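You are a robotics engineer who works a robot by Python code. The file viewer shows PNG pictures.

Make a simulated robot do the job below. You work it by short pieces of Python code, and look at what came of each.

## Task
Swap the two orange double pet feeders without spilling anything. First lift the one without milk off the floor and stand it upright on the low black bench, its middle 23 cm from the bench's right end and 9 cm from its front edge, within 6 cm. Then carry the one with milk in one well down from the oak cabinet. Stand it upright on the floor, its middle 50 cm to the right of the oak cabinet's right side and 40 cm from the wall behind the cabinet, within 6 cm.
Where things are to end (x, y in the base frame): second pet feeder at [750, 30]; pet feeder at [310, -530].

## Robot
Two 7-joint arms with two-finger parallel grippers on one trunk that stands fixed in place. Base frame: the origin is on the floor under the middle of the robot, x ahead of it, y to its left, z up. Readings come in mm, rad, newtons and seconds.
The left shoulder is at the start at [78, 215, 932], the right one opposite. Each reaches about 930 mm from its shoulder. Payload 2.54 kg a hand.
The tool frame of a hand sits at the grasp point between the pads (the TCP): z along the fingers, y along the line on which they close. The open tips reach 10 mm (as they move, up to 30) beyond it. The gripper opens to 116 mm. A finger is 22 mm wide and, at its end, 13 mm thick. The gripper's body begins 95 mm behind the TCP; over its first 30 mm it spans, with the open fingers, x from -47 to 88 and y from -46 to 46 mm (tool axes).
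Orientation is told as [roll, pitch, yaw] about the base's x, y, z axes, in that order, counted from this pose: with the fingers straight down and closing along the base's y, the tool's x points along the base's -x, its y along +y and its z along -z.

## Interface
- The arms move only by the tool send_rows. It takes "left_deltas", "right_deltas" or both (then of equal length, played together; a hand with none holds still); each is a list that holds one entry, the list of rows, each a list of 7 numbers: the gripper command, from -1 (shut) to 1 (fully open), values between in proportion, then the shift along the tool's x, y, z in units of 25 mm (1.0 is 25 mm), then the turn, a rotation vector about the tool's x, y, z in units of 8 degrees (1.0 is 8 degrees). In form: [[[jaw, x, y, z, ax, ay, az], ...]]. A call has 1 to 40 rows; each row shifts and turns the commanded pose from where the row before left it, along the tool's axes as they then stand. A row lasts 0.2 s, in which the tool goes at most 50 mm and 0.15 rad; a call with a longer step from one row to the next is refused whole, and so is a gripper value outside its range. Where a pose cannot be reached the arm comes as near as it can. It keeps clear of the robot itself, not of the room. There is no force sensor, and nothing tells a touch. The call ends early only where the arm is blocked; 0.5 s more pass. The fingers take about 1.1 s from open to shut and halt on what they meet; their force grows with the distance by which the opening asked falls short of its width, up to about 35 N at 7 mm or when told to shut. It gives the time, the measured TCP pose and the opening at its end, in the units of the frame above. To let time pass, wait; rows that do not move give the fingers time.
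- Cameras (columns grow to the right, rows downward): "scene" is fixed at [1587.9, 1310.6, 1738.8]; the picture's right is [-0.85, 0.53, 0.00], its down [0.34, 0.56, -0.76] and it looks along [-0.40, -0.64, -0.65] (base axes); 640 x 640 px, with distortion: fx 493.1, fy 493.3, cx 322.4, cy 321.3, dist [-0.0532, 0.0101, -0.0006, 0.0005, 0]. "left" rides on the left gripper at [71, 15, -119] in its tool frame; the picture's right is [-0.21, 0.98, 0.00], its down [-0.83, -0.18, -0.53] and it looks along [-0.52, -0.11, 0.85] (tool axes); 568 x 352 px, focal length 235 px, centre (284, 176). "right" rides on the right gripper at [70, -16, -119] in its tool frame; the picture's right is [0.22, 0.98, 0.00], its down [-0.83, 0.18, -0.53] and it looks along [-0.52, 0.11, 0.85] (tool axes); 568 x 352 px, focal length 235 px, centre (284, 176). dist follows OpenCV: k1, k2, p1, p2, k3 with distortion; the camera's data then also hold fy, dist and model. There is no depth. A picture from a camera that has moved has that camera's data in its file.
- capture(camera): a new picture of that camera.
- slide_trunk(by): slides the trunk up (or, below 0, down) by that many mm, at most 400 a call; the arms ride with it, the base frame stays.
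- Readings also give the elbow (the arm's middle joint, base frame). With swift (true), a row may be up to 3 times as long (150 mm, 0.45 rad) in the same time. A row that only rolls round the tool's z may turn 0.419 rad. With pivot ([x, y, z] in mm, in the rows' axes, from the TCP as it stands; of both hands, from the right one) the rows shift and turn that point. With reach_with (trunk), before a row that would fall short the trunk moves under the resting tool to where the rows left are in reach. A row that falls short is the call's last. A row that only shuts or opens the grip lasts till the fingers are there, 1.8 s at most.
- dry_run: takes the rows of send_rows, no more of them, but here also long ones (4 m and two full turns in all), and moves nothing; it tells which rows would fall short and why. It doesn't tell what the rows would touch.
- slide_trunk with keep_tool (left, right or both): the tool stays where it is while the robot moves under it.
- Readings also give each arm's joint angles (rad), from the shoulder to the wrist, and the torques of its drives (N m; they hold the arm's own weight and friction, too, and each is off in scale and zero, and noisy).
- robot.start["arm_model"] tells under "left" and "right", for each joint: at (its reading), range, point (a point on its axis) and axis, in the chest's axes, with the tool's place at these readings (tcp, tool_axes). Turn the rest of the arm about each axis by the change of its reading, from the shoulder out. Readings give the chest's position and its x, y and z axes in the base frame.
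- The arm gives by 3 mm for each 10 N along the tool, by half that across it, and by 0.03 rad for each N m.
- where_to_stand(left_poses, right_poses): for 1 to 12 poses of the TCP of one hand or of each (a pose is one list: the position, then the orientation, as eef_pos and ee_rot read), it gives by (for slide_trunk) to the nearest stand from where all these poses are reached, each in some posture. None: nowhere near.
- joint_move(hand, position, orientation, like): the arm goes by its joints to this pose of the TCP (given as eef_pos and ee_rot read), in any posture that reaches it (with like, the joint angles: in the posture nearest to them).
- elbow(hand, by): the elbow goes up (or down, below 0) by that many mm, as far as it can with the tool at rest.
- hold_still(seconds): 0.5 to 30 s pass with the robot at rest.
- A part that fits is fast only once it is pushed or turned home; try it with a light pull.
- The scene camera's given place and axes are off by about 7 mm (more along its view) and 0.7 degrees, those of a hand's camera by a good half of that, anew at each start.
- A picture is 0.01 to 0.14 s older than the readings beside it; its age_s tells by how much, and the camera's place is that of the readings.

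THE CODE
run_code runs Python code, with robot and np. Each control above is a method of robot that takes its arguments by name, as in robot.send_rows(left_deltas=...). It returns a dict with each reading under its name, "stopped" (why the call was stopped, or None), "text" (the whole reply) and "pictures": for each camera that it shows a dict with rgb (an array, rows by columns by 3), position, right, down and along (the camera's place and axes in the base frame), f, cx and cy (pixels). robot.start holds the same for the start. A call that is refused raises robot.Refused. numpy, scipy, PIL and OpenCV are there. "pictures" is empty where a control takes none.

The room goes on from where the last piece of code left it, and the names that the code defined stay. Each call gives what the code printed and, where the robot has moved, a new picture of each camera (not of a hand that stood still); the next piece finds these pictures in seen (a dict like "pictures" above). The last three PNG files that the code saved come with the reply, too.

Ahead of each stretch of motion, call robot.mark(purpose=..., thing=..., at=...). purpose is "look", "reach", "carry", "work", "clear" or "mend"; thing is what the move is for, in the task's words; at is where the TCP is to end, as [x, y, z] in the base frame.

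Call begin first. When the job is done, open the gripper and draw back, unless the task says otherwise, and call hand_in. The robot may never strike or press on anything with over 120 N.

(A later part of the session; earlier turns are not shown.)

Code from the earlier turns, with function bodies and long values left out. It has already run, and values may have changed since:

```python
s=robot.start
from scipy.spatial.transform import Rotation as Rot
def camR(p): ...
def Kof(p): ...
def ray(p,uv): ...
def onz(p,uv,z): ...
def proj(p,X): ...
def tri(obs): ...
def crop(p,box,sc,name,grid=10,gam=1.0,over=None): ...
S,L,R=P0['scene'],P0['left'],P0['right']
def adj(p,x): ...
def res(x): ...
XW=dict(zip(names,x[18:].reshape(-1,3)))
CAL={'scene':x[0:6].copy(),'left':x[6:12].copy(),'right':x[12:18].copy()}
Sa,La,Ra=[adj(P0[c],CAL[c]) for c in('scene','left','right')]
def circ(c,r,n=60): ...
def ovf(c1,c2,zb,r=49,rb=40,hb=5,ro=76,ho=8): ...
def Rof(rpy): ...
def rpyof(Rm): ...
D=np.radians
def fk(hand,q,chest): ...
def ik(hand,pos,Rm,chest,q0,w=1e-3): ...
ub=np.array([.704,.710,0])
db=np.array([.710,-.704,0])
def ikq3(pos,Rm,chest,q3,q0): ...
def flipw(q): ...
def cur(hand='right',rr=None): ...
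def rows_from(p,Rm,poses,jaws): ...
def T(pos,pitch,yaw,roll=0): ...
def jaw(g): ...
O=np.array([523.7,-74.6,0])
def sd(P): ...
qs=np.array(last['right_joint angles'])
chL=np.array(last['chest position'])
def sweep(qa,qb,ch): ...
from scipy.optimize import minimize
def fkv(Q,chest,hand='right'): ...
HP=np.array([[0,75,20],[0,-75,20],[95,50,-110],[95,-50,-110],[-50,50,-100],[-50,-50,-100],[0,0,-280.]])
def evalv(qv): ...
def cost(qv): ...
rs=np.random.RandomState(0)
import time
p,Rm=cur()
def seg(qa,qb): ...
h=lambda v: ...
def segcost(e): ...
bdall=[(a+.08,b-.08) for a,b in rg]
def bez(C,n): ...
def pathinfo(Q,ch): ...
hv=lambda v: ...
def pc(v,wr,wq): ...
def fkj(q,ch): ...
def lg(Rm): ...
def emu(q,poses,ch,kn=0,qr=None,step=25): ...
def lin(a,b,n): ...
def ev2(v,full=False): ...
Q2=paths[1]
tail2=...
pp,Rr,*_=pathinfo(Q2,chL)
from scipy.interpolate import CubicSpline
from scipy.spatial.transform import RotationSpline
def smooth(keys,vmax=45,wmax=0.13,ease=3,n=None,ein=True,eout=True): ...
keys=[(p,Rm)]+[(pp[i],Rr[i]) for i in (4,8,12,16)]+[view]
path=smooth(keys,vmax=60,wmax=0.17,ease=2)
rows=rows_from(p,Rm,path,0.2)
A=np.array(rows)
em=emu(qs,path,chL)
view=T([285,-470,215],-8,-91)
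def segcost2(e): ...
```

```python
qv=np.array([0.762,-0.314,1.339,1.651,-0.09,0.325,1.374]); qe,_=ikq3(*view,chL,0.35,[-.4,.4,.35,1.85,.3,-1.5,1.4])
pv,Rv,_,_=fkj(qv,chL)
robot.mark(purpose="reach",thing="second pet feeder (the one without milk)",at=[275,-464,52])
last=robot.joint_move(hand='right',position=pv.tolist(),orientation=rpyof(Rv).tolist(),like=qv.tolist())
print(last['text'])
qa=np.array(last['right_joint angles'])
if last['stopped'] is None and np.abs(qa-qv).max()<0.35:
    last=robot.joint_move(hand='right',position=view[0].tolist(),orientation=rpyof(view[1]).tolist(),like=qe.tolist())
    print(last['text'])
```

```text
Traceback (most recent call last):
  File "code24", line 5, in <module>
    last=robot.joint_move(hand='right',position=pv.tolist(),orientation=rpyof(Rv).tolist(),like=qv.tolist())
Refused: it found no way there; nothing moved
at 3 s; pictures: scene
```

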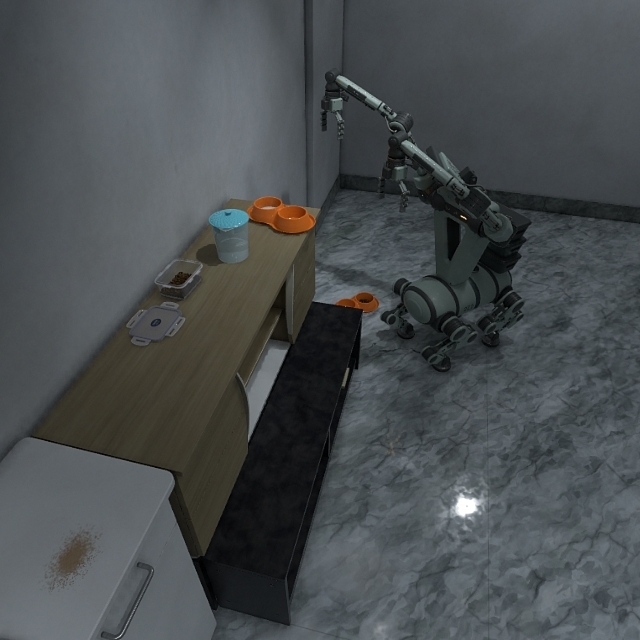

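```python
def segcost3(e): return e['ln']+250*e['rot']+.2*(h(e['dev']-160)+h(e['d']-470)+h(e['s']+70)+h(e['sink']-15)+h(150-e['zmin']))
opts=[]
for q3e in (0.35,0.1,-0.2):
  qe,er=ikq3(*view,chL,q3e,[-.4,.6,q3e,1.85,.3,-1.5,1.6]); print('end',qe,er,fkj(qe,chL)[3][3].round())
  for q2min in (-0.1,0.1):
    b=list(bdall); b[1]=(q2min,2.4)
    o=minimize(lambda v:segcost3(seg(qs,v))+segcost3(seg(v,qe)),np.clip(qv,[a for a,_ in b],[a for _,a in b]),bounds=b,method='L-BFGS-B',options=dict(maxiter=80))
    print(round(o.fun),o.x.round(3).tolist()); opts.append((o.x,qe))
    for e in (seg(qs,o.x),seg(o.x,qe)): print('    ',{k:np.round(v,1).tolist() for k,v in e.items() if k!='R'},e['R'][:,2])
```

```text
end [-0.464  0.438  0.35   1.881  0.397 -1.521  1.427] 3.6470138757431806e-13 [ -47. -371.  475.]
2471 [-0.04, -0.1, 0.912, 1.525, 0.106, 0.305, 1.576]
     {'dev': 135.4, 'd': 470.4, 's': -243.3, 'ln': 709.9, 'rot': 3.7, 'p': [414.4, -648.9, 379.3], 'sink': 0.0, 'ely': -197.0, 'zmin': 308.2} [ 0.573 -0.805  0.152]
     {'dev': 86.2, 'd': 380.7, 's': -320.5, 'ln': 352.4, 'rot': 1.9, 'p': [285.0, -470.0, 215.0], 'sink': 0.0, 'ely': -197.0, 'zmin': 180.0} [-0.002 -0.139 -0.99 ]
2533 [-0.154, 0.1, 0.777, 1.301, 0.224, 0.605, 1.578]
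     {'dev': 138.0, 'd': 470.3, 's': -261.3, 'ln': 730.7, 'rot': 3.8, 'p': [400.3, -668.8, 367.5], 'sink': 0.0, 'ely': -265.1, 'zmin': 284.9} [ 0.634 -0.714  0.295]
     {'dev': 98.2, 'd': 384.8, 's': -329.0, 'ln': 369.2, 'rot': 2.0, 'p': [285.0, -470.0, 215.0], 'sink': 3.9, 'ely': -265.1, 'zmin': 165.8} [-0.002 -0.139 -0.99 ]
end [-0.579  0.842  0.1    1.881  0.642 -1.307  1.8  ] 4.586142068149066e-13 [ -33. -479.  559.]
2533 [-0.098, -0.1, 0.738, 1.472, 0.153, 0.444, 1.691]
     {'dev': 160.0, 'd': 470.5, 's': -235.3, 'ln': 740.9, 'rot': 3.7, 'p': [455.9, -581.3, 361.3], 'sink': 0.0, 'ely': -194.6, 'zmin': 280.9} [ 0.675 -0.711  0.198]
     {'dev': 83.1, 'd': 376.0, 's': -295.0, 'ln': 358.1, 'rot': 2.0, 'p': [285.0, -470.0, 215.0], 'sink': 0.0, 'ely': -194.6, 'zmin': 179.3} [-0.002 -0.139 -0.99 ]
2580 [-0.179, 0.1, 0.621, 1.26, 0.274, 0.724, 1.677]
     {'dev': 160.1, 'd': 470.5, 's': -255.4, 'ln': 758.2, 'rot': 3.8, 'p': [432.1, -607.4, 347.6], 'sink': 0.0, 'ely': -262.7, 'zmin': 257.0} [ 0.704 -0.633  0.324]
     {'dev': 95.1, 'd': 380.7, 's': -310.1, 'ln': 366.3, 'rot': 2.0, 'p': [285.0, -470.0, 215.0], 'sink': 2.8, 'ely': -262.7, 'zmin': 169.2} [-0.002 -0.139 -0.99 ]
end [-0.545  1.194 -0.2    1.881  0.788 -1.068  2.095] 2.2899805683357065e-12 [  25. -540.  641.]
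2646 [0.054, -0.1, 0.572, 1.282, 0.276, 0.763, 1.745]
     {'dev': 160.5, 'd': 470.3, 's': -191.7, 'ln': 719.8, 'rot': 3.5, 'p': [533.5, -511.7, 391.9], 'sink': 0.0, 'ely': -192.0, 'zmin': 280.0} [ 0.619 -0.676  0.4  ]
     {'dev': 89.1, 'd': 391.9, 's': -191.7, 'ln': 462.1, 'rot': 2.4, 'p': [285.0, -470.0, 215.0], 'sink': 0.2, 'ely': -192.0, 'zmin': 177.9} [-0.002 -0.139 -0.99 ]
2673 [-0.001, 0.1, 0.415, 1.076, 0.422, 1.03, 1.721]
     {'dev': 160.4, 'd': 470.5, 's': -215.0, 'ln': 738.6, 'rot': 3.5, 'p': [503.9, -535.6, 369.1], 'sink': 0.0, 'ely': -259.1, 'zmin': 227.3} [ 0.613 -0.606  0.506]
     {'dev': 96.0, 'd': 394.3, 's': -234.1, 'ln': 449.6, 'rot': 2.4, 'p': [285.0, -470.0, 215.0], 'sink': 3.3, 'ely': -259.1, 'zmin': 171.5} [-0.002 -0.139 -0.99 ]
at 3 s; pictures: none, as the robot has not moved
```

```python
qv,qe=opts[1]
pv,Rv,_,pts=fkj(qv,chL); print(pts[3])
last=robot.joint_move(hand='right',position=pv.tolist(),orientation=rpyof(Rv).tolist(),like=qv.tolist())
print(last['text'])
qa=np.array(last['right_joint angles'])
if last['stopped'] is None and np.abs(qa-qv).max()<0.35:
    last=robot.joint_move(hand='right',position=view[0].tolist(),orientation=rpyof(view[1]).tolist(),like=qe.tolist())
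    print(last['text'])
```

```text
[  37.5   -265.085  419.214]
Traceback (most recent call last):
  File "code26", line 4, in <module>
    last=robot.joint_move(hand='right',position=pv.tolist(),orientation=rpyof(Rv).tolist(),like=qv.tolist())
Refused: it found no way there; nothing moved
at 3 s; pictures: scene
```

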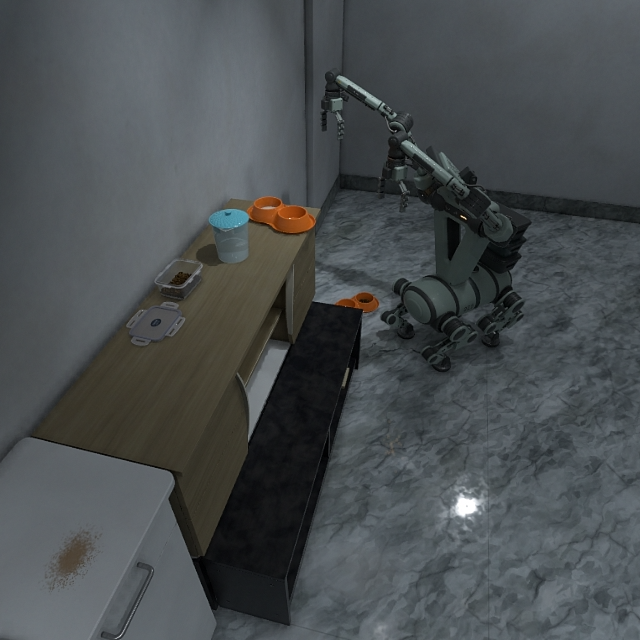

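```python
tail3=[T([275,-464,50],-35,-91),T([275,-464,120],-35,-91),T([430,-450,310],-35,-72),T([560,-320,450],-35,-52),T([660,-150,470],-35,-42),T([750,25,450],-35,-35),T([750,25,410],-35,-35)]
qe,_=ikq3(*view,chL,0.2,[-.4,.6,.2,1.85,.3,-1.5,1.6])
good=[];t0=time.time()
bases=[[qs,qs+(o[0]-qs)*.55,o[0]+(o[0]-(qs+qe)/2)*.25,o[0]+(qe-o[0])*.3,qe] for o in opts[:4]]
k=0
while time.time()-t0<45:
    C=[c.copy() for c in bases[k%4]]
    if k>=4:
        for c in C[1:4]: c+=rs.randn(7)*.2
    k+=1
    Q=bez(C,25); pq,Rq,Z,el,dp,dr,H=pathinfo(Q,chL)
    if Z[...,1].max()>490 or H[...,2].min()<120: continue
    w=[(pq[i],Rq[i]) for i in range(1,25)]
    d=robot.dry_run(right_deltas=[rows_from(p,Rm,w+tail3,0.2)])['text']
    print(k,dp.sum().round(),dr.sum().round(1),Z[...,1].max().round(),d[d.find('('):][:75] if '(' in d else d, emu(qs,w,chL)[-1][0].round(1))
    if 'every' in d: good.append(C)
```

```text
1 1055.0 5.6 476.0 (row 20: joint 5, 7 at its end (1 is at the shoulder); short by 26.0 mm and [-0.4  1.3 -0.5  1.9  0.8 -0.9  2.2]
2 1089.0 5.7 480.0 (row 20: joint 5, 7 at its end (1 is at the shoulder); short by 8.0 mm and  [ 0.3 -0.4  1.3  2.2 -2.9  1.5  3. ]
3 1060.0 5.7 476.0 (row 20: joint 5, 7 at its end (1 is at the shoulder); short by 15.0 mm and [ 0.3 -0.4  1.3  2.2 -2.9  1.5  3. ]
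4 1086.0 5.8 480.0 (row 20: joint 5, 7 at its end (1 is at the shoulder); short by 4.0 mm and  [ 0.3 -0.4  1.3  2.2 -2.9  1.5  3. ]
5 1157.0 5.7 448.0 (row 20: joint 5, 7 at its end (1 is at the shoulder); short by 5.0 mm and  [-0.3  1.4 -0.5  1.9  0.8 -0.9  2.2]
6 1105.0 5.7 429.0 (row 21: joint 5, 7 at its end (1 is at the shoulder); short by 20.0 mm and [-0.3  1.4 -0.6  1.9  0.8 -0.9  2.3]
7 1065.0 5.9 463.0 (row 21: joint 5, 7 at its end (1 is at the shoulder); short by 28.0 mm and [ 0.3 -0.4  1.3  2.2 -2.9  1.5  3. ]
9 1206.0 5.8 480.0 every row is in reach [-0.4  1.3 -0.5  1.9  0.8 -1.   2.2]
10 1185.0 5.7 461.0 (row 20: joint 5, 7 at its end (1 is at the shoulder); short by 20.0 mm and [ 0.3 -0.4  1.3  2.2 -2.9  1.5  3. ]
11 1007.0 5.8 435.0 (row 20: joint 5, 7 at its end (1 is at the shoulder); short by 22.0 mm and [ 0.3 -0.4  1.3  2.2 -2.9  1.5  3. ]
12 1114.0 5.8 482.0 (row 21: the arm would meet the robot's body; short by 24.0 mm and 0.14 rad [ 0.3 -0.4  1.3  2.2 -2.9  1.5  3. ]
14 1202.0 5.7 461.0 every row is in reach [-0.2  1.4 -0.6  1.9  0.8 -0.9  2.3]
16 1070.0 5.6 450.0 (row 20: joint 2, 5, 7 at its end (1 is at the shoulder); short by 3.0 mm a [ 0.3 -0.4  1.3  2.2 -2.9  1.5  3. ]
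17 1036.0 5.6 452.0 (row 20: joint 5, 7 at its end (1 is at the shoulder); short by 15.0 mm and [-0.4  1.3 -0.5  1.9  0.8 -1.   2.2]
21 1049.0 5.5 473.0 (row 19: joint 5, 7 at its end (1 is at the shoulder); short by 3.0 mm and  [-0.3  1.4 -0.6  1.9  0.8 -0.9  2.3]
22 1131.0 5.6 488.0 (row 20: joint 5, 7 at its end (1 is at the shoulder); short by 5.0 mm and  [-0.2  1.4 -0.7  1.9  0.8 -0.9  2.3]
23 1084.0 5.6 443.0 (row 20: joint 5, 7 at its end (1 is at the shoulder); short by 16.0 mm and [-0.2  1.4 -0.7  1.9  0.8 -0.9  2.3]
25 1075.0 5.6 468.0 (row 20: joint 5, 7 at its end (1 is at the shoulder); short by 3.0 mm and  [ 0.3 -0.4  1.3  2.2 -2.9  1.5  3. ]
26 1279.0 6.1 484.0 (row 21: joint 5, 7 at its end (1 is at the shoulder); short by 47.0 mm and [ 0.3 -0.4  1.3  2.2 -2.9  1.5  3. ]
29 1031.0 5.7 474.0 (row 21: joint 5, 7 at its end (1 is at the shoulder); short by 37.0 mm and [ 0.3 -0.4  1.3  2.2 -2.9  1.5  3. ]
30 1052.0 5.8 424.0 (row 20: joint 5, 7 at its end (1 is at the shoulder); short by 15.0 mm and [ 0.3 -0.4  1.3  2.2 -2.9  1.5  3. ]
31 968.0 5.7 440.0 (row 21: joint 2, 5, 7 at its end (1 is at the shoulder); short by 15.0 mm  [ 0.3 -0.4  1.3  2.2 -2.9  1.5  3. ]
32 1050.0 5.8 455.0 (row 20: joint 5, 7 at its end (1 is at the shoulder); short by 26.0 mm and [ 0.3 -0.4  1.3  2.2 -2.9  1.5  3. ]
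33 986.0 5.6 462.0 (row 20: joint 5, 7 at its end (1 is at the shoulder); short by 5.0 mm and  [-0.4  1.3 -0.4  1.9  0.8 -1.   2.2]
37 1036.0 5.7 477.0 (row 20: joint 5, 7 at its end (1 is at the shoulder); short by 30.0 mm and [-0.4  1.3 -0.4  1.9  0.8 -1.   2.2]
39 1066.0 5.7 437.0 (row 20: joint 5, 7 at its end (1 is at the shoulder); short by 10.0 mm and [ 0.3 -0.4  1.3  2.2 -2.9  1.5  3. ]
41 1077.0 5.5 490.0 (row 19: joint 5, 7 at its end (1 is at the shoulder); short by 29.0 mm and [-0.5  1.3 -0.3  1.9  0.8 -1.   2.2]
42 1179.0 5.8 477.0 (row 20: joint 2, 5 at its end (1 is at the shoulder); short by 29.0 mm and [ 0.3 -0.4  1.3  2.1 -2.9  1.5  3. ]
43 1242.0 5.9 462.0 (row 21: joint 5, 7 at its end (1 is at the shoulder); short by 36.0 mm and [ 0.4 -0.4  1.3  2.2 -2.9  1.5  3. ]
45 1332.0 5.8 458.0 (row 21: joint 5, 7 at its end (1 is at the shoulder); short by 60.0 mm and [ 0.3 -0.4  1.3  2.2 -2.9  1.5  3. ]
46 1294.0 5.6 472.0 every row is in reach [-0.3  1.4 -0.6  1.9  0.8 -0.9  2.3]
47 1165.0 5.6 486.0 (row 20: joint 5, 7 at its end (1 is at the shoulder); short by 28.0 mm and [-0.3  1.4 -0.6  1.9  0.8 -0.9  2.3]
48 1119.0 5.7 458.0 (row 21: joint 5, 7 at its end (1 is at the shoulder); short by 28.0 mm and [ 0.3 -0.4  1.3  2.2 -2.9  1.5  3. ]
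49 1061.0 5.8 475.0 every row is in reach [-0.4  1.3 -0.4  1.9  0.8 -1.   2.2]
50 1079.0 5.8 454.0 (row 20: joint 5, 7 at its end (1 is at the shoulder); short by 11.0 mm and [ 0.3 -0.4  1.3  2.2 -2.9  1.5  3. ]
52 1059.0 5.9 456.0 (row 20: joint 5, 7 at its end (1 is at the shoulder); short by 17.0 mm and [ 0.3 -0.4  1.3  2.2 -2.9  1.5  3. ]
53 1139.0 5.5 441.0 (row 20: joint 5, 7 at its end (1 is at the shoulder); short by 28.0 mm and [-0.4  1.3 -0.5  1.9  0.8 -1.   2.2]
54 1060.0 5.7 443.0 (row 21: joint 5, 7 at its end (1 is at the shoulder); short by 36.0 mm and [ 0.3 -0.4  1.3  2.2 -2.9  1.5  3. ]
55 1248.0 5.8 489.0 (row 19: joint 5, 7 at its end (1 is at the shoulder); short by 7.0 mm and  [-0.3  1.4 -0.6  1.9  0.8 -0.9  2.3]
56 1032.0 5.9 441.0 (row 21: joint 5, 7 at its end (1 is at the shoulder); short by 13.0 mm and [ 0.3 -0.4  1.3  2.2 -2.9  1.5  3. ]
at 3 s; pictures: scene
```

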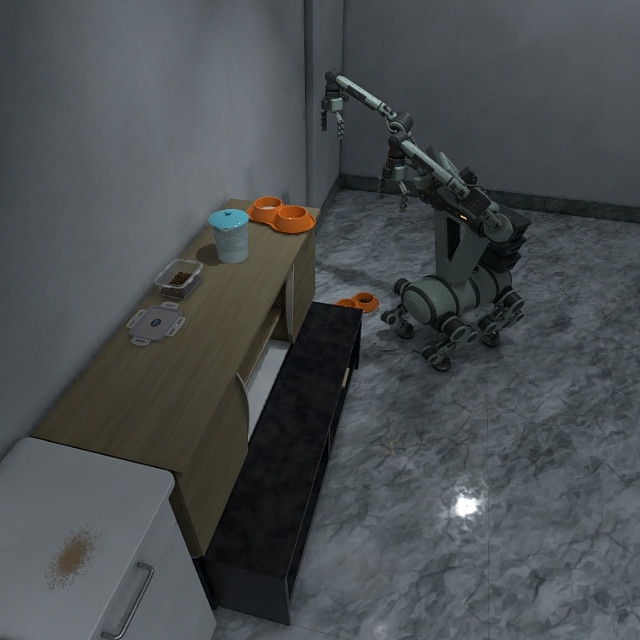

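```python
def arc_rows(C,n=40,ease=1.5):
    Q=bez(C,400); pq,Rq,Z,el,dp,dr,H=pathinfo(Q,chL)
    c=np.r_[0,np.cumsum((( dp/48)**6+(dr/.148)**6)**(1/6))]
    k=np.arange(n)+.5; v=np.sin(np.minimum(k/ease,1)*np.pi/2)*np.sin(np.minimum((n-k)/ease,1)*np.pi/2)
    idx=np.interp(np.cumsum(v)/v.sum()*c[-1],c,np.arange(400))
    Qs=np.array([np.interp(idx,np.arange(400),Q[:,j]) for j in range(7)]).T
    pq,Rq,_=fkv(Qs,chL); return list(zip(pq,Rq)),c[-1]
def lim(rows):
    A=np.array(rows); return round(np.linalg.norm(A[:,1:4],axis=1).max()*25,1),round(np.linalg.norm(A[:,4:],axis=1).max()*D(8),3)
for gi,C in enumerate(good):
    w,c=arc_rows(C); rows=rows_from(p,Rm,w,.2)
    print(gi,round(c,1),lim(rows),robot.dry_run(right_deltas=[rows])['text'][:120])
    ok=[]
    for t in range(5):
        w2=[(a+rs.randn(3)*1.5,Rot.from_rotvec(rs.randn(3)*.006).as_matrix()@b) for a,b in w]
        ok.append('every' in robot.dry_run(right_deltas=[rows_from(p,Rm,w2,.2)])['text'])
    print(ok)
    for i,(q,e,el) in enumerate(emu(qs,w,chL)):
        if i%4==3: print('     ',i,q.round(2),w[i][0].round(),w[i][1][:,2].round(2),el.round())
```

```text
0 40.7 (np.float64(48.7), np.float64(0.154)) every row is in reach
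[True, True, True, True, True]
      3 [2.38 0.18 1.92 0.89 0.26 1.74 2.2 ] [ 430. -615.  861.] [-0.33 -0.19 -0.92] [ 318. -296. 1006.]
      7 [2.   0.2  1.85 1.05 0.04 1.41 2.21] [ 371. -711.  752.] [-0.71 -0.43 -0.56] [ 387. -305.  901.]
      11 [ 1.64  0.18  1.76  1.21 -0.2   1.12  2.24] [ 317. -767.  726.] [-0.79 -0.61 -0.02] [ 417. -299.  785.]
      15 [ 1.28  0.13  1.66  1.36 -0.45  0.86  2.31] [ 323. -789.  724.] [-0.52 -0.74  0.43] [ 406. -281.  664.]
      19 [ 0.89  0.06  1.49  1.48 -0.71  0.59  2.44] [ 376. -787.  687.] [-0.04 -0.81  0.59] [ 348. -259.  546.]
      23 [ 0.39  0.07  1.18  1.57 -0.96  0.25  2.72] [ 438. -764.  592.] [ 0.44 -0.8   0.4 ] [ 215. -261.  445.]
      27 [-0.28  0.49  0.58  1.61 -0.68 -0.3   2.97] [ 477. -719.  460.] [ 0.72 -0.69 -0.04] [  10. -391.  468.]
      31 [-0.55  0.99  0.17  1.65 -0.06 -0.53  2.86] [ 473. -646.  335.] [ 0.7  -0.46 -0.54] [  -5. -510.  592.]
      35 [-0.46  1.33 -0.29  1.74  0.54 -0.66  2.57] [ 401. -552.  248.] [ 0.39 -0.24 -0.89] [  54. -554.  675.]
      39 [-0.37  1.34 -0.49  1.88  0.83 -0.95  2.22] [ 285. -470.  215.] [-0.   -0.14 -0.99] [  61. -555.  675.]
1 40.3 (np.float64(48.8), np.float64(0.153)) every row is in reach
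[True, True, True, True, True]
      3 [2.33 0.14 1.99 0.85 0.3  1.8  2.18] [ 470. -575.  846.] [-0.33 -0.16 -0.93] [ 331. -285.  995.]
      7 [1.92 0.17 1.99 0.92 0.12 1.55 2.16] [ 442. -653.  686.] [-0.68 -0.37 -0.63] [ 401. -294.  872.]
      11 [ 1.51  0.2   1.94  0.99 -0.1   1.31  2.14] [ 368. -729.  598.] [-0.81 -0.58 -0.13] [ 415. -303.  737.]
      15 [ 1.15  0.2   1.86  1.06 -0.34  1.1   2.15] [ 323. -786.  572.] [-0.59 -0.74  0.33] [ 383. -306.  620.]
      19 [ 0.81  0.19  1.73  1.13 -0.59  0.9   2.19] [ 328. -815.  549.] [-0.15 -0.82  0.55] [ 320. -301.  527.]
      23 [ 0.47  0.16  1.54  1.21 -0.86  0.68  2.32] [ 361. -813.  488.] [ 0.34 -0.83  0.45] [ 231. -290.  458.]
      27 [ 0.05  0.15  1.19  1.31 -1.19  0.4   2.68] [ 385. -774.  383.] [ 0.68 -0.73  0.05] [ 102. -289.  422.]
      31 [-0.63  0.73  0.3   1.46 -0.66 -0.26  3.  ] [ 383. -690.  268.] [ 0.72 -0.52 -0.45] [ -59. -454.  545.]
      35 [-0.54  1.31 -0.39  1.67  0.19 -0.48  2.82] [ 356. -565.  203.] [ 0.45 -0.24 -0.86] [  43. -553.  672.]
      39 [-0.24  1.38 -0.65  1.88  0.84 -0.91  2.27] [ 285. -470.  215.] [-0.   -0.14 -0.99] [  74. -558.  685.]
2 41.0 (np.float64(50.0), np.float64(0.156)) every row is in reach
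[True, True, True, True, True]
      3 [2.34 0.15 2.   0.88 0.32 1.78 2.2 ] [ 468. -578.  841.] [-0.31 -0.14 -0.94] [ 328. -286.  998.]
      7 [1.94 0.18 1.99 0.98 0.16 1.5  2.2 ] [ 431. -659.  675.] [-0.66 -0.35 -0.67] [ 398. -297.  879.]
      11 [ 1.52  0.21  1.94  1.07 -0.06  1.22  2.2 ] [ 341. -741.  589.] [-0.8  -0.57 -0.18] [ 414. -307.  740.]
      15 [ 1.14  0.22  1.84  1.15 -0.3   0.97  2.23] [ 289. -804.  577.] [-0.6  -0.74  0.29] [ 381. -311.  619.]
      19 [ 0.78  0.21  1.68  1.22 -0.55  0.73  2.3 ] [ 304. -838.  570.] [-0.15 -0.85  0.51] [ 314. -307.  523.]
      23 [ 0.39  0.19  1.4   1.3  -0.8   0.46  2.49] [ 360. -834.  516.] [ 0.35 -0.86  0.38] [ 210. -301.  451.]
      27 [-0.18  0.35  0.83  1.4  -0.9   0.01  2.93] [ 414. -780.  409.] [ 0.68 -0.73 -0.03] [  32. -352.  444.]
      31 [-0.6   0.9   0.2   1.53 -0.29 -0.38  2.99] [ 429. -674.  293.] [ 0.71 -0.48 -0.51] [ -29. -492.  576.]
      35 [-0.45  1.32 -0.4   1.7   0.4  -0.54  2.73] [ 381. -546.  220.] [ 0.43 -0.21 -0.88] [  53. -554.  672.]
      39 [-0.27  1.38 -0.62  1.88  0.84 -0.92  2.26] [ 285. -470.  215.] [-0.   -0.14 -0.99] [  71. -557.  683.]
3 40.1 (np.float64(43.6), np.float64(0.152)) every row is in reach
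[True, True, True, True, True]
      3 [2.37 0.09 1.91 0.91 0.22 1.7  2.2 ] [ 444. -600.  884.] [-0.35 -0.31 -0.88] [ 325. -266. 1007.]
      7 [ 2.01  0.05  1.83  1.05 -0.02  1.41  2.19] [ 424. -672.  801.] [-0.67 -0.57 -0.47] [ 395. -252.  906.]
      11 [ 1.66  0.02  1.76  1.19 -0.27  1.17  2.2 ] [ 405. -714.  758.] [-0.7  -0.71  0.05] [ 425. -241.  791.]
      15 [ 1.31 -0.01  1.67  1.33 -0.54  0.96  2.24] [ 404. -738.  723.] [-0.43 -0.77  0.47] [ 415. -234.  672.]
      19 [ 0.95 -0.01  1.55  1.47 -0.83  0.72  2.35] [ 416. -752.  676.] [ 0.01 -0.79  0.62] [ 361. -231.  560.]
      23 [ 0.46  0.04  1.25  1.6  -1.21  0.36  2.72] [ 440. -755.  608.] [ 0.46 -0.77  0.43] [ 238. -250.  455.]
      27 [-0.42  0.67  0.55  1.71 -0.62 -0.42  2.93] [ 477. -720.  511.] [ 0.74 -0.67 -0.02] [ -16. -443.  513.]
      31 [-0.73  1.13  0.3   1.79  0.   -0.6   2.81] [ 478. -635.  389.] [ 0.72 -0.45 -0.53] [  -6. -535.  643.]
      35 [-0.59  1.42 -0.18  1.84  0.52 -0.67  2.61] [ 404. -539.  278.] [ 0.41 -0.24 -0.88] [  62. -562.  707.]
      39 [-0.42  1.32 -0.42  1.88  0.82 -0.97  2.2 ] [ 285. -470.  215.] [-0.   -0.14 -0.99] [  55. -553.  670.]
at 3 s; pictures: scene
```

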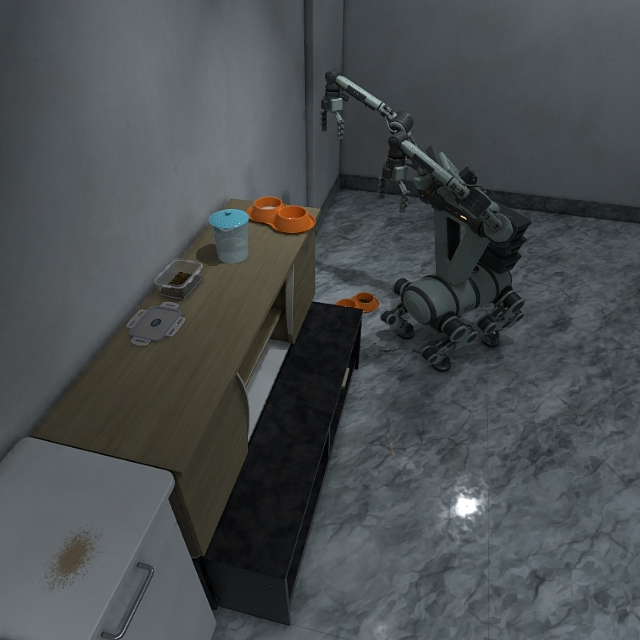

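```python
for uv in [(340,187),(322,224),(316,237)]: print(sd(onz(Sa,uv,0)).round())
for uv in [(270,143),(220,80),(170,13)]: print(sd(onz(Ra,uv,0)).round())
for uv in [(0,35),(100,92),(210,148)]: print(sd(onz(La,uv,0)).round())
w,c=arc_rows(good[3],ease=1.1); rows=rows_from(p,Rm,w,np.r_[np.linspace(1,jaw(70),12),[jaw(70)]*28]); print(lim(rows),robot.dry_run(right_deltas=[rows])['text'])
H=np.array([a+HP@b.T for a,b in w]); Z=sd(H); print(Z[...,0].min(),Z[...,0].max(),Z[...,1].max())
crop(Sa,(270,0,420,300),4,'a.png',gam=.5,grid=20,over=[([a for a,b in w],'red'),([O+565*db+t*ub for t in np.linspace(-2000,0,10)],'lime'),([O+565*db-600*ub+[0,0,t] for t in np.linspace(0,1500,10)],'lime')])
```

```text
[-1983.   498.     0.]
[-1347.   497.     0.]
[-1159.   495.     0.]
[  5. 578.   0.]
[-423.  592.    0.]
[-759.  591.    0.]
[-1054.   564.     0.]
[-638.  584.    0.]
[-59. 574.   0.]
(np.float64(43.3), np.float64(0.151)) every row is in reach
-595.9350194920181 -245.24159865909988 474.94339871706757
at 3 s; pictures: scene, a.png
```

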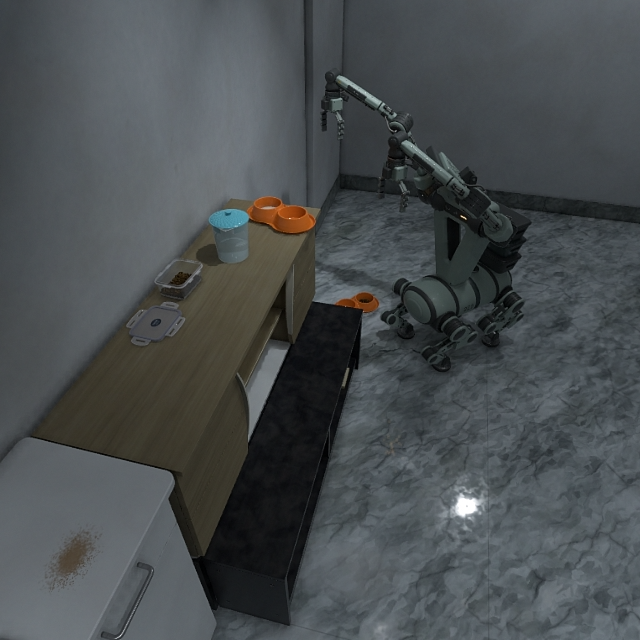

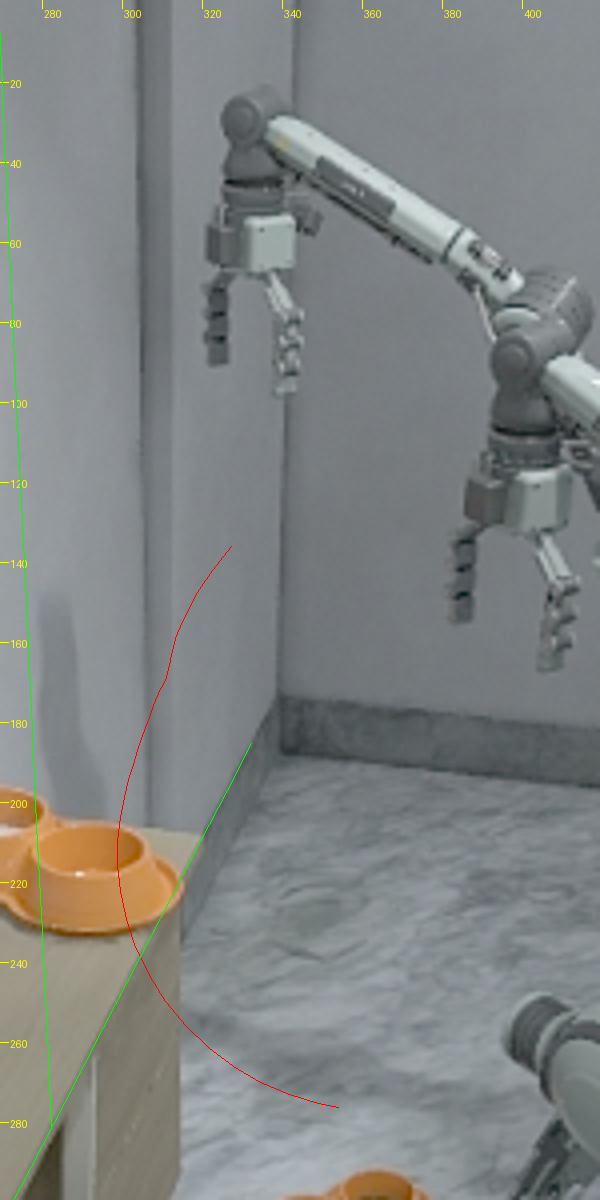

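```python
w,c=arc_rows(good[3],ease=0.85); rows=rows_from(p,Rm,w,np.r_[np.linspace(1,jaw(70),12),[jaw(70)]*28]); print(lim(rows))
d=robot.dry_run(right_deltas=[rows])['text']; print(d)
if 'every' in d and lim(rows)[1]<0.15:
    robot.mark(purpose="reach",thing="second pet feeder (the one without milk)",at=[275,-464,52])
    last=robot.send_rows(right_deltas=[rows]); print(last['text'])
```

```text
(np.float64(42.9), np.float64(0.15))
every row is in reach
at 3 s; pictures: scene
```

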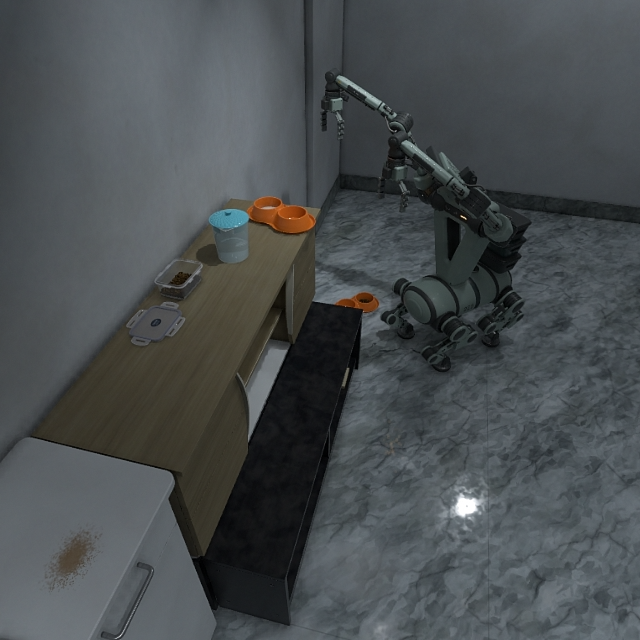

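```python
w,c=arc_rows(good[3],ease=0.6); rows=rows_from(p,Rm,w,np.r_[np.linspace(1,jaw(70),12),[jaw(70)]*28])
mx=np.linalg.norm(np.array(rows)[:,4:],axis=1).max()*D(8); print(mx)
d=robot.dry_run(right_deltas=[rows])['text']; print(d)
if 'every' in d and mx<0.15:
    robot.mark(purpose="reach",thing="second pet feeder (the one without milk)",at=[275,-464,52])
    last=robot.send_rows(right_deltas=[rows]); print(last['text'])
```

```text
0.14866565610585117
every row is in reach
t: 11.2
left_eef_pos: [481.1, 2.7, 900.2]
left_ee_rot: [0.0, 0.001, -0.001]
left_finger_gap: 115.9
left_joint angles: [2.246, 0.227, -1.457, 1.22, -0.995, 2.009, -1.977]
left_joint torques: [22.0, 0.53, 8.27, -2.9, 0.14, 0.11, 0.06]
left_elbow: [343.8, 273.4, 979.7]
right_eef_pos: [285.0, -467.3, 214.6]
right_ee_rot: [0.001, -0.137, -1.585]
right_finger_gap: 70.1
right_joint angles: [-0.525, 1.234, -0.253, 1.883, 0.799, -1.031, 2.128]
right_joint torques: [4.07, 11.32, 6.29, 3.19, -0.05, -0.21, -0.09]
right_elbow: [33.1, -544.3, 649.2]
right joints allow a turn about the tool's z of: [1.92, -5.236]
trunk travel left (down, up): [0.0, 289.0]
chest position: [46.6, -1.2, 764.2]
chest axes: [[1.0, 0.0, 0.0], [0.0, 1.0, 0.0], [0.0, 0.0, 1.0]]
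at 11 s; pictures: scene, right
```

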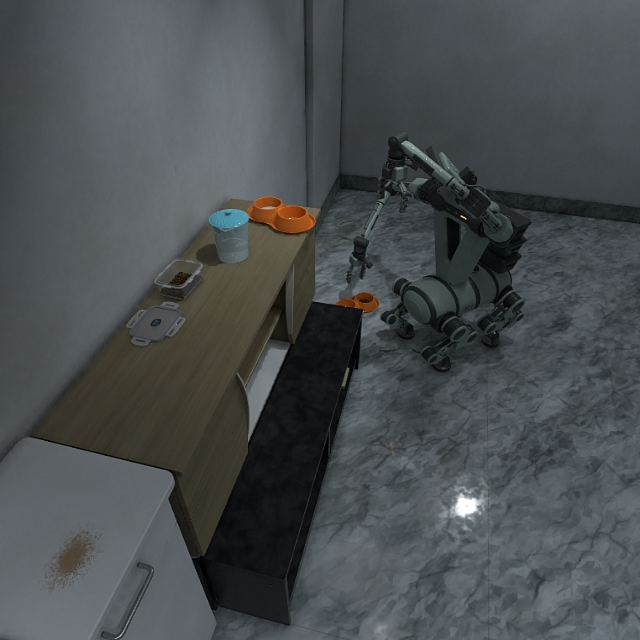

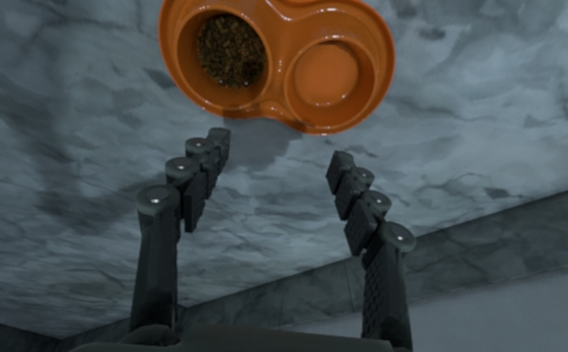

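```python
P2=dict(seen); r2=last
R2=adj(P2['right'],CAL['right'])
o=ovf(XW['fe'],XW['fe']+[-122,2,0],0,hb=9,rb=41,ro=81,ho=15)
crop(R2,(150,0,410,145),5,'a.png',gam=.7,over=o)
crop(R2,(150,0,410,145),5,'b.png',gam=.7)
crop(R2,(130,110,430,260),4,'c.png',gam=.5)
```

```text
at 11 s; pictures: a.png, b.png, c.png
```

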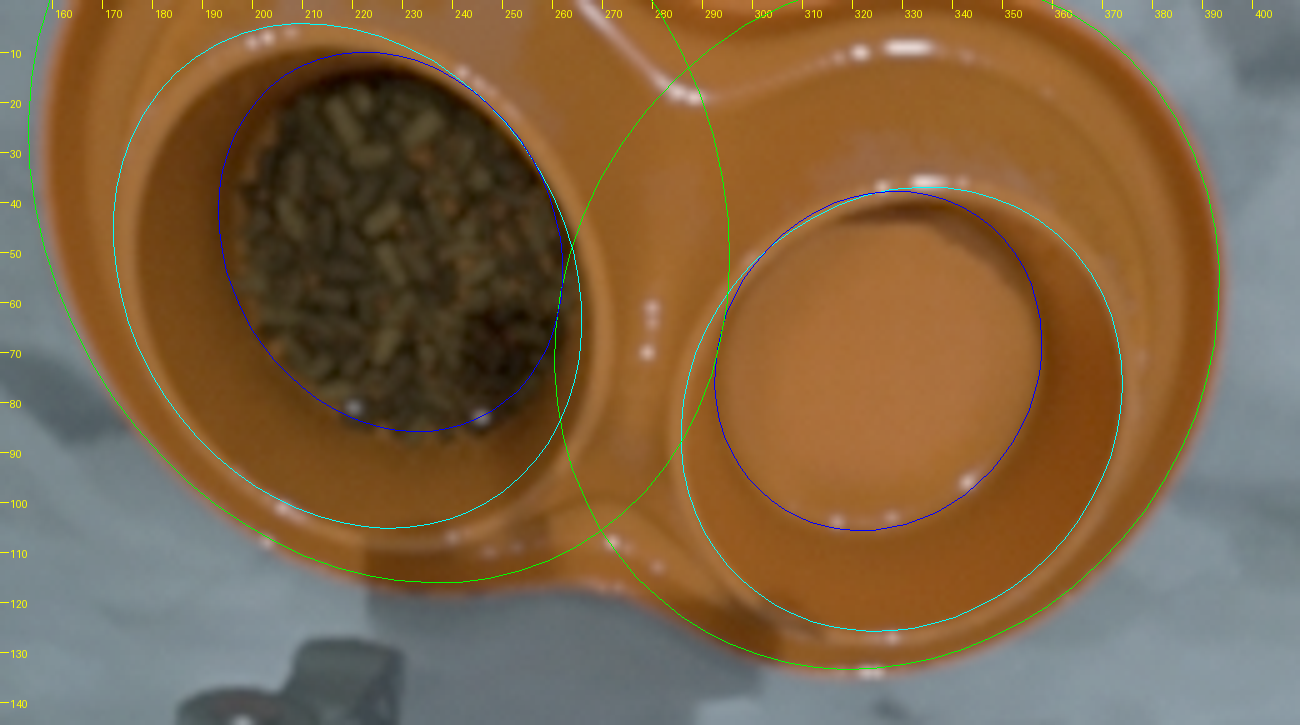

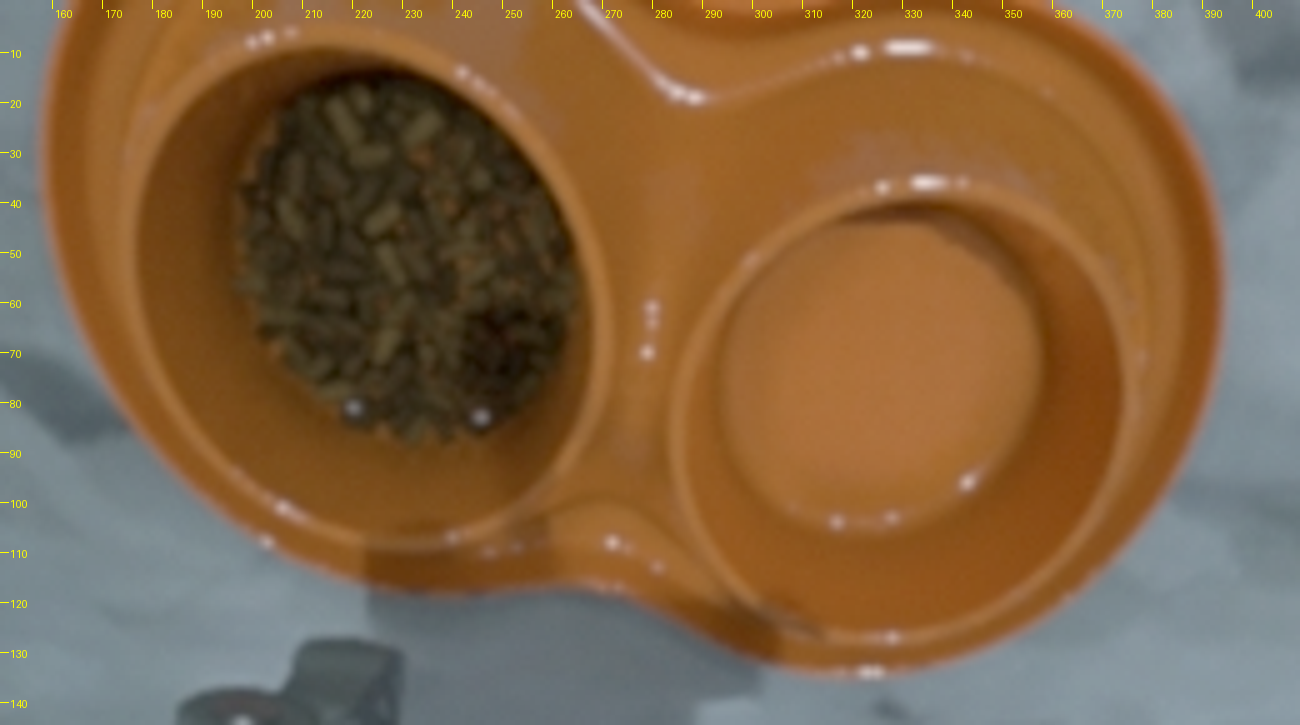

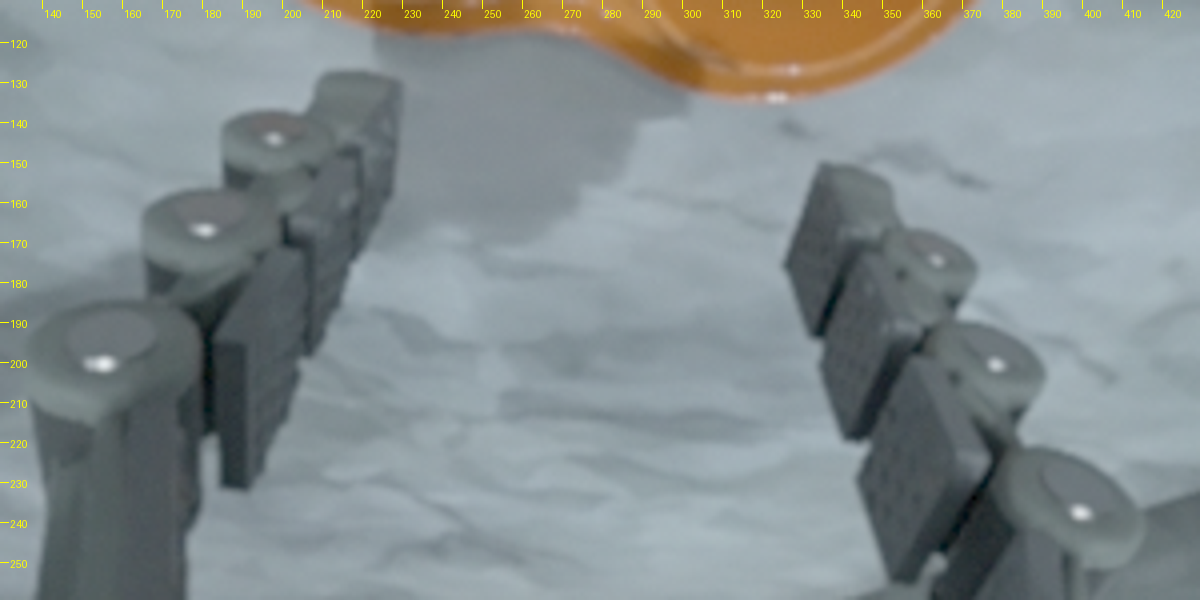

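```python
def uvc(pts,box,sc): return [((a/sc+box[0]-.5),(b/sc+box[1]-.5)) for a,b in pts]
def fitc(p,uvs,z):
    X=np.array([onz(p,uv,z) for uv in uvs])[:,:2]
    A=np.c_[2*X,np.ones(len(X))]; c=np.linalg.lstsq(A,(X**2).sum(1),rcond=None)[0]; r=np.sqrt(c[2]+c[0]**2+c[1]**2)
    return c[:2],r,np.std(np.linalg.norm(X-c[:2],axis=1))
kw=uvc([(136,260),(150,170),(200,95),(320,46),(450,80),(540,165),(593,320),(575,430),(500,510),(400,538),(270,500),(170,390)],(150,0),5)
ew=uvc([(687,430),(710,330),(780,245),(920,198),(1050,235),(1123,380),(1100,500),(1010,595),(870,631),(760,600),(700,510)],(150,0),5)
eb=uvc([(722,380),(740,300),(1040,350),(1020,430),(965,487),(890,522),(835,525),(750,470)],(150,0),5)
kb=uvc([(238,200),(242,280),(275,352),(350,415),(430,440),(510,415),(570,330),(270,120)],(150,0),5)
for cam in (R2,P2['right']):
    print('rims',fitc(cam,kw,52),fitc(cam,ew,52))
for z in (0,5,10): print('bottom',z,fitc(R2,eb,z))
for z in (5,10,15,20): print('kibble',z,fitc(R2,kb,z))
def toolray(cam,rr,uv,hand='right'):
    pt,Rt=cur(hand,rr); o,v=ray(cam,uv); return Rt.T@(o-pt),Rt.T@v
def ony(cam,rr,uv,y):
    o,v=toolray(cam,rr,uv); return o+v*(y-o[1])/v[1]
def onx(cam,rr,uv,x):
    o,v=toolray(cam,rr,uv); return o+v*(x-o[0])/v[0]
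for cam in (R2,P2['right']):
    print('70:',ony(cam,r2,(334.5,150),35),ony(cam,r2,(325,175.5),35),ony(cam,r2,(229.5,129.5),-35),'|',onx(cam,r2,(334.5,150),11),onx(cam,r2,(325,175.5),-11),onx(cam,r2,(229.5,129.5),11))
for cam in (Ra,R):
    print('116:',ony(cam,s,(374,168),58),ony(cam,s,(361.5,194),58),ony(cam,s,(185,132.5),-58),'|',onx(cam,s,(374,168),11),onx(cam,s,(361.5,194),-11),onx(cam,s,(185,132.5),11))
crop(R,(140,110,440,260),4,'c.png',gam=.5)
```

```text
rims (array([ 218.416, -465.723]), np.float64(48.56496948412623), np.float64(0.39316800105701993)) (array([ 337.99 , -466.247]), np.float64(48.870994592256594), np.float64(0.6416382251068035))
rims (array([ 212.987, -464.507]), np.float64(49.17318479510765), np.float64(0.41600039588028115)) (array([ 333.727, -464.537]), np.float64(49.18176383527719), np.float64(0.6246044112463884))
bottom 0 (array([ 339.301, -467.316]), np.float64(41.06095454237692), np.float64(0.475525026524171))
bottom 5 (array([ 338.277, -465.995]), np.float64(40.42162658785005), np.float64(0.468120998879896))
bottom 10 (array([ 337.253, -464.673]), np.float64(39.78229863333381), np.float64(0.4607169712356172))
kibble 5 (array([ 217.869, -465.901]), np.float64(41.27343679336785), np.float64(0.3313050732686138))
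kibble 10 (array([ 218.75 , -464.582]), np.float64(40.62063619753788), np.float64(0.3260649923343052))
kibble 15 (array([ 219.63 , -463.262]), np.float64(39.967835601696635), np.float64(0.3208249114000173))
kibble 20 (array([ 220.511, -461.942]), np.float64(39.31503500585874), np.float64(0.31558483046573804))
70: [10.591 35.    20.411] [-9.556 35.    20.643] [  3.732 -35.     35.908] | [11.    34.669 19.453] [-11.     35.871  23.166] [ 11.    -32.512  18.953]
70: [ 7.932 35.    28.046] [-13.608  35.     28.18 ] [ 15.007 -35.      9.853] | [11.    32.555 20.783] [-11.     33.453  23.583] [ 11.    -36.45   19.234]
116: [ 9.539 58.     8.333] [-10.828  58.      8.07 ] [  6.414 -58.     14.036] | [11.    56.269  5.312] [-11.     58.153   8.336] [ 11.    -54.809   4.604]
116: [ 8.402 58.    11.932] [-12.855  58.     11.599] [ 12.514 -58.      1.021] | [11.    54.941  6.486] [-11.     56.367   8.699] [ 11.    -59.08    4.136]
at 11 s; pictures: c.png
```

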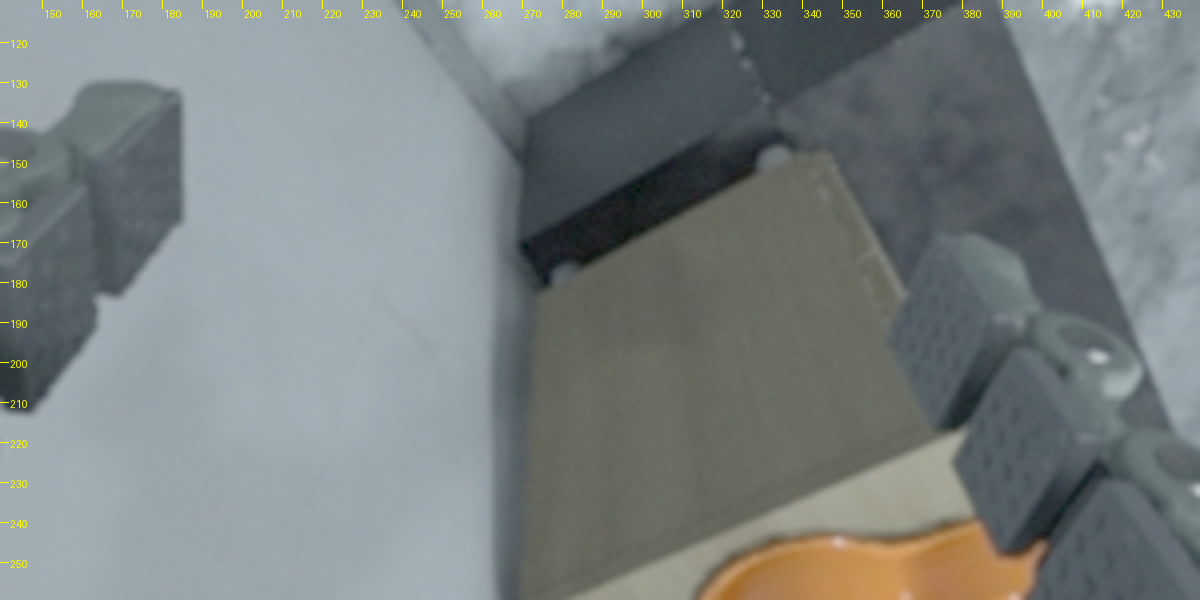

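```python
TIP=29.7
def grasp_pose(c,zrim,yaw,tilt=35,depth=22,fwd=6.5):
    Rg=Rof([0,D(-tilt),D(yaw)]); f=np.array([np.cos(D(yaw)),np.sin(D(yaw)),0])
    tip=np.array([c[0],c[1],zrim-depth])+fwd*f
    return tip-TIP*Rg[:,2],Rg
G1=grasp_pose([276.5,-465.5],52,-90.2); print(G1[0])
# kibble level from the scene camera
for z in (10,15,20,25): print(z,proj(Sa,circ([216.5,-465.5,z],41.5))[:,1].min().round(1),end='; ')
print('rim',proj(Sa,circ([216.5,-465.5,52],49))[:,1].min())
p,Rm=cur()
keys=[(p,Rm),(G1[0]+[2,8,85],Rof([0,D(-27),D(-90.3)])),(G1[0]+[0,6,35],Rof([0,D(-34),D(-90.2)])),G1]
path=smooth(keys,vmax=28,wmax=0.1,ease=3)
rows=rows_from(p,Rm,path,jaw(70)); print(len(rows),lim(rows)); print(np.array([a for a,b in path]).round())
d=robot.dry_run(right_deltas=[rows+rows_from(*G1,tail3[1:],0)])['text']; print(d)
if 'every' in d:
    robot.mark(purpose="reach",thing="second pet feeder (the one without milk)",at=G1[0].round().tolist())
    last=robot.send_rows(right_deltas=[rows]); print(last['text'])
```

```text
[ 276.537 -454.965   54.329]
10 298.7; 15 298.0; 20 297.3; 25 296.6; rim 292.0029223608002
10 (np.float64(25.2), np.float64(0.077))
[[ 285. -466.  210.]
 [ 283. -461.  199.]
 [ 282. -456.  183.]
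 [ 280. -451.  166.]
 [ 279. -448.  148.]
 [ 278. -446.  128.]
 [ 277. -447.  106.]
 [ 276. -450.   81.]
 [ 276. -454.   61.]
 [ 277. -455.   54.]]
every row is in reach
t: 13.6
left_eef_pos: [481.0, 3.3, 900.2]
left_ee_rot: [-0.002, -0.001, -0.001]
left_finger_gap: 115.9
left_joint angles: [2.246, 0.229, -1.457, 1.223, -0.995, 2.007, -1.976]
left_joint torques: [21.99, 0.26, 8.26, -3.1, 0.16, 0.2, 0.02]
left_elbow: [347.4, 274.1, 980.6]
right_eef_pos: [280.2, -459.1, 59.0]
right_ee_rot: [0.017, -0.62, -1.59]
right_finger_gap: 70.3
right_joint angles: [-0.159, 0.658, -0.637, 1.351, -0.058, -1.223, 2.334]
right_joint torques: [0.05, 3.51, 0.96, 4.29, 1.09, 0.38, -0.33]
right_elbow: [48.0, -417.1, 482.0]
right joints allow a turn about the tool's z of: [1.222, -6.283]
trunk travel left (down, up): [0.0, 289.0]
chest position: [47.9, -0.1, 763.9]
chest axes: [[1.0, 0.0, 0.0006], [0.0, 1.0, -0.0009], [-0.0006, 0.0009, 1.0]]
at 14 s; pictures: scene, right
```

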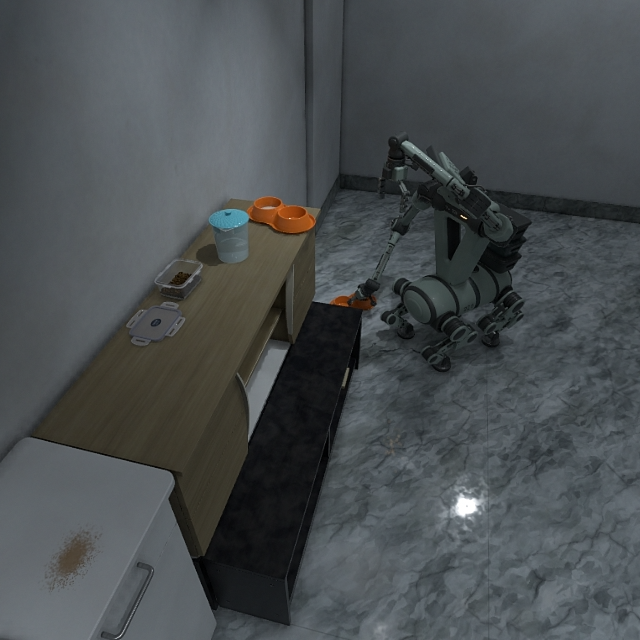

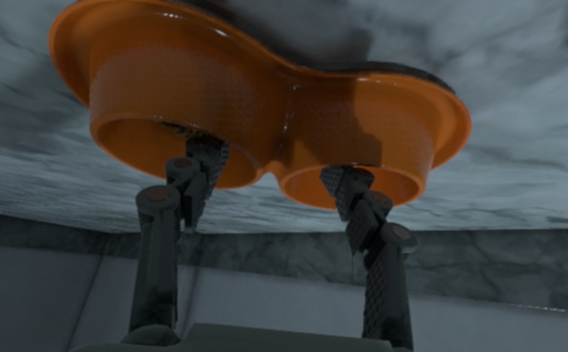

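```python
c=robot.capture(camera='right'); print(c['text'])
R3=adj(c['pictures']['right'],CAL['right']*.67)
o=ovf([216.5,-465.5,52],[336.5,-465.5,52],0,hb=5,rb=41,ro=81,ho=15)
crop(R3,(30,0,500,260),3,'a.png',gam=.55,over=o,grid=20)
crop(R3,(130,100,440,230),4,'b.png',gam=.5,grid=20)
crop(adj(seen['scene'],CAL['scene']),(320,260,420,330),10,'c.png',gam=.6,over=o[::3])
```

```text
taken
at 14 s; pictures: a.png, b.png, c.png
```

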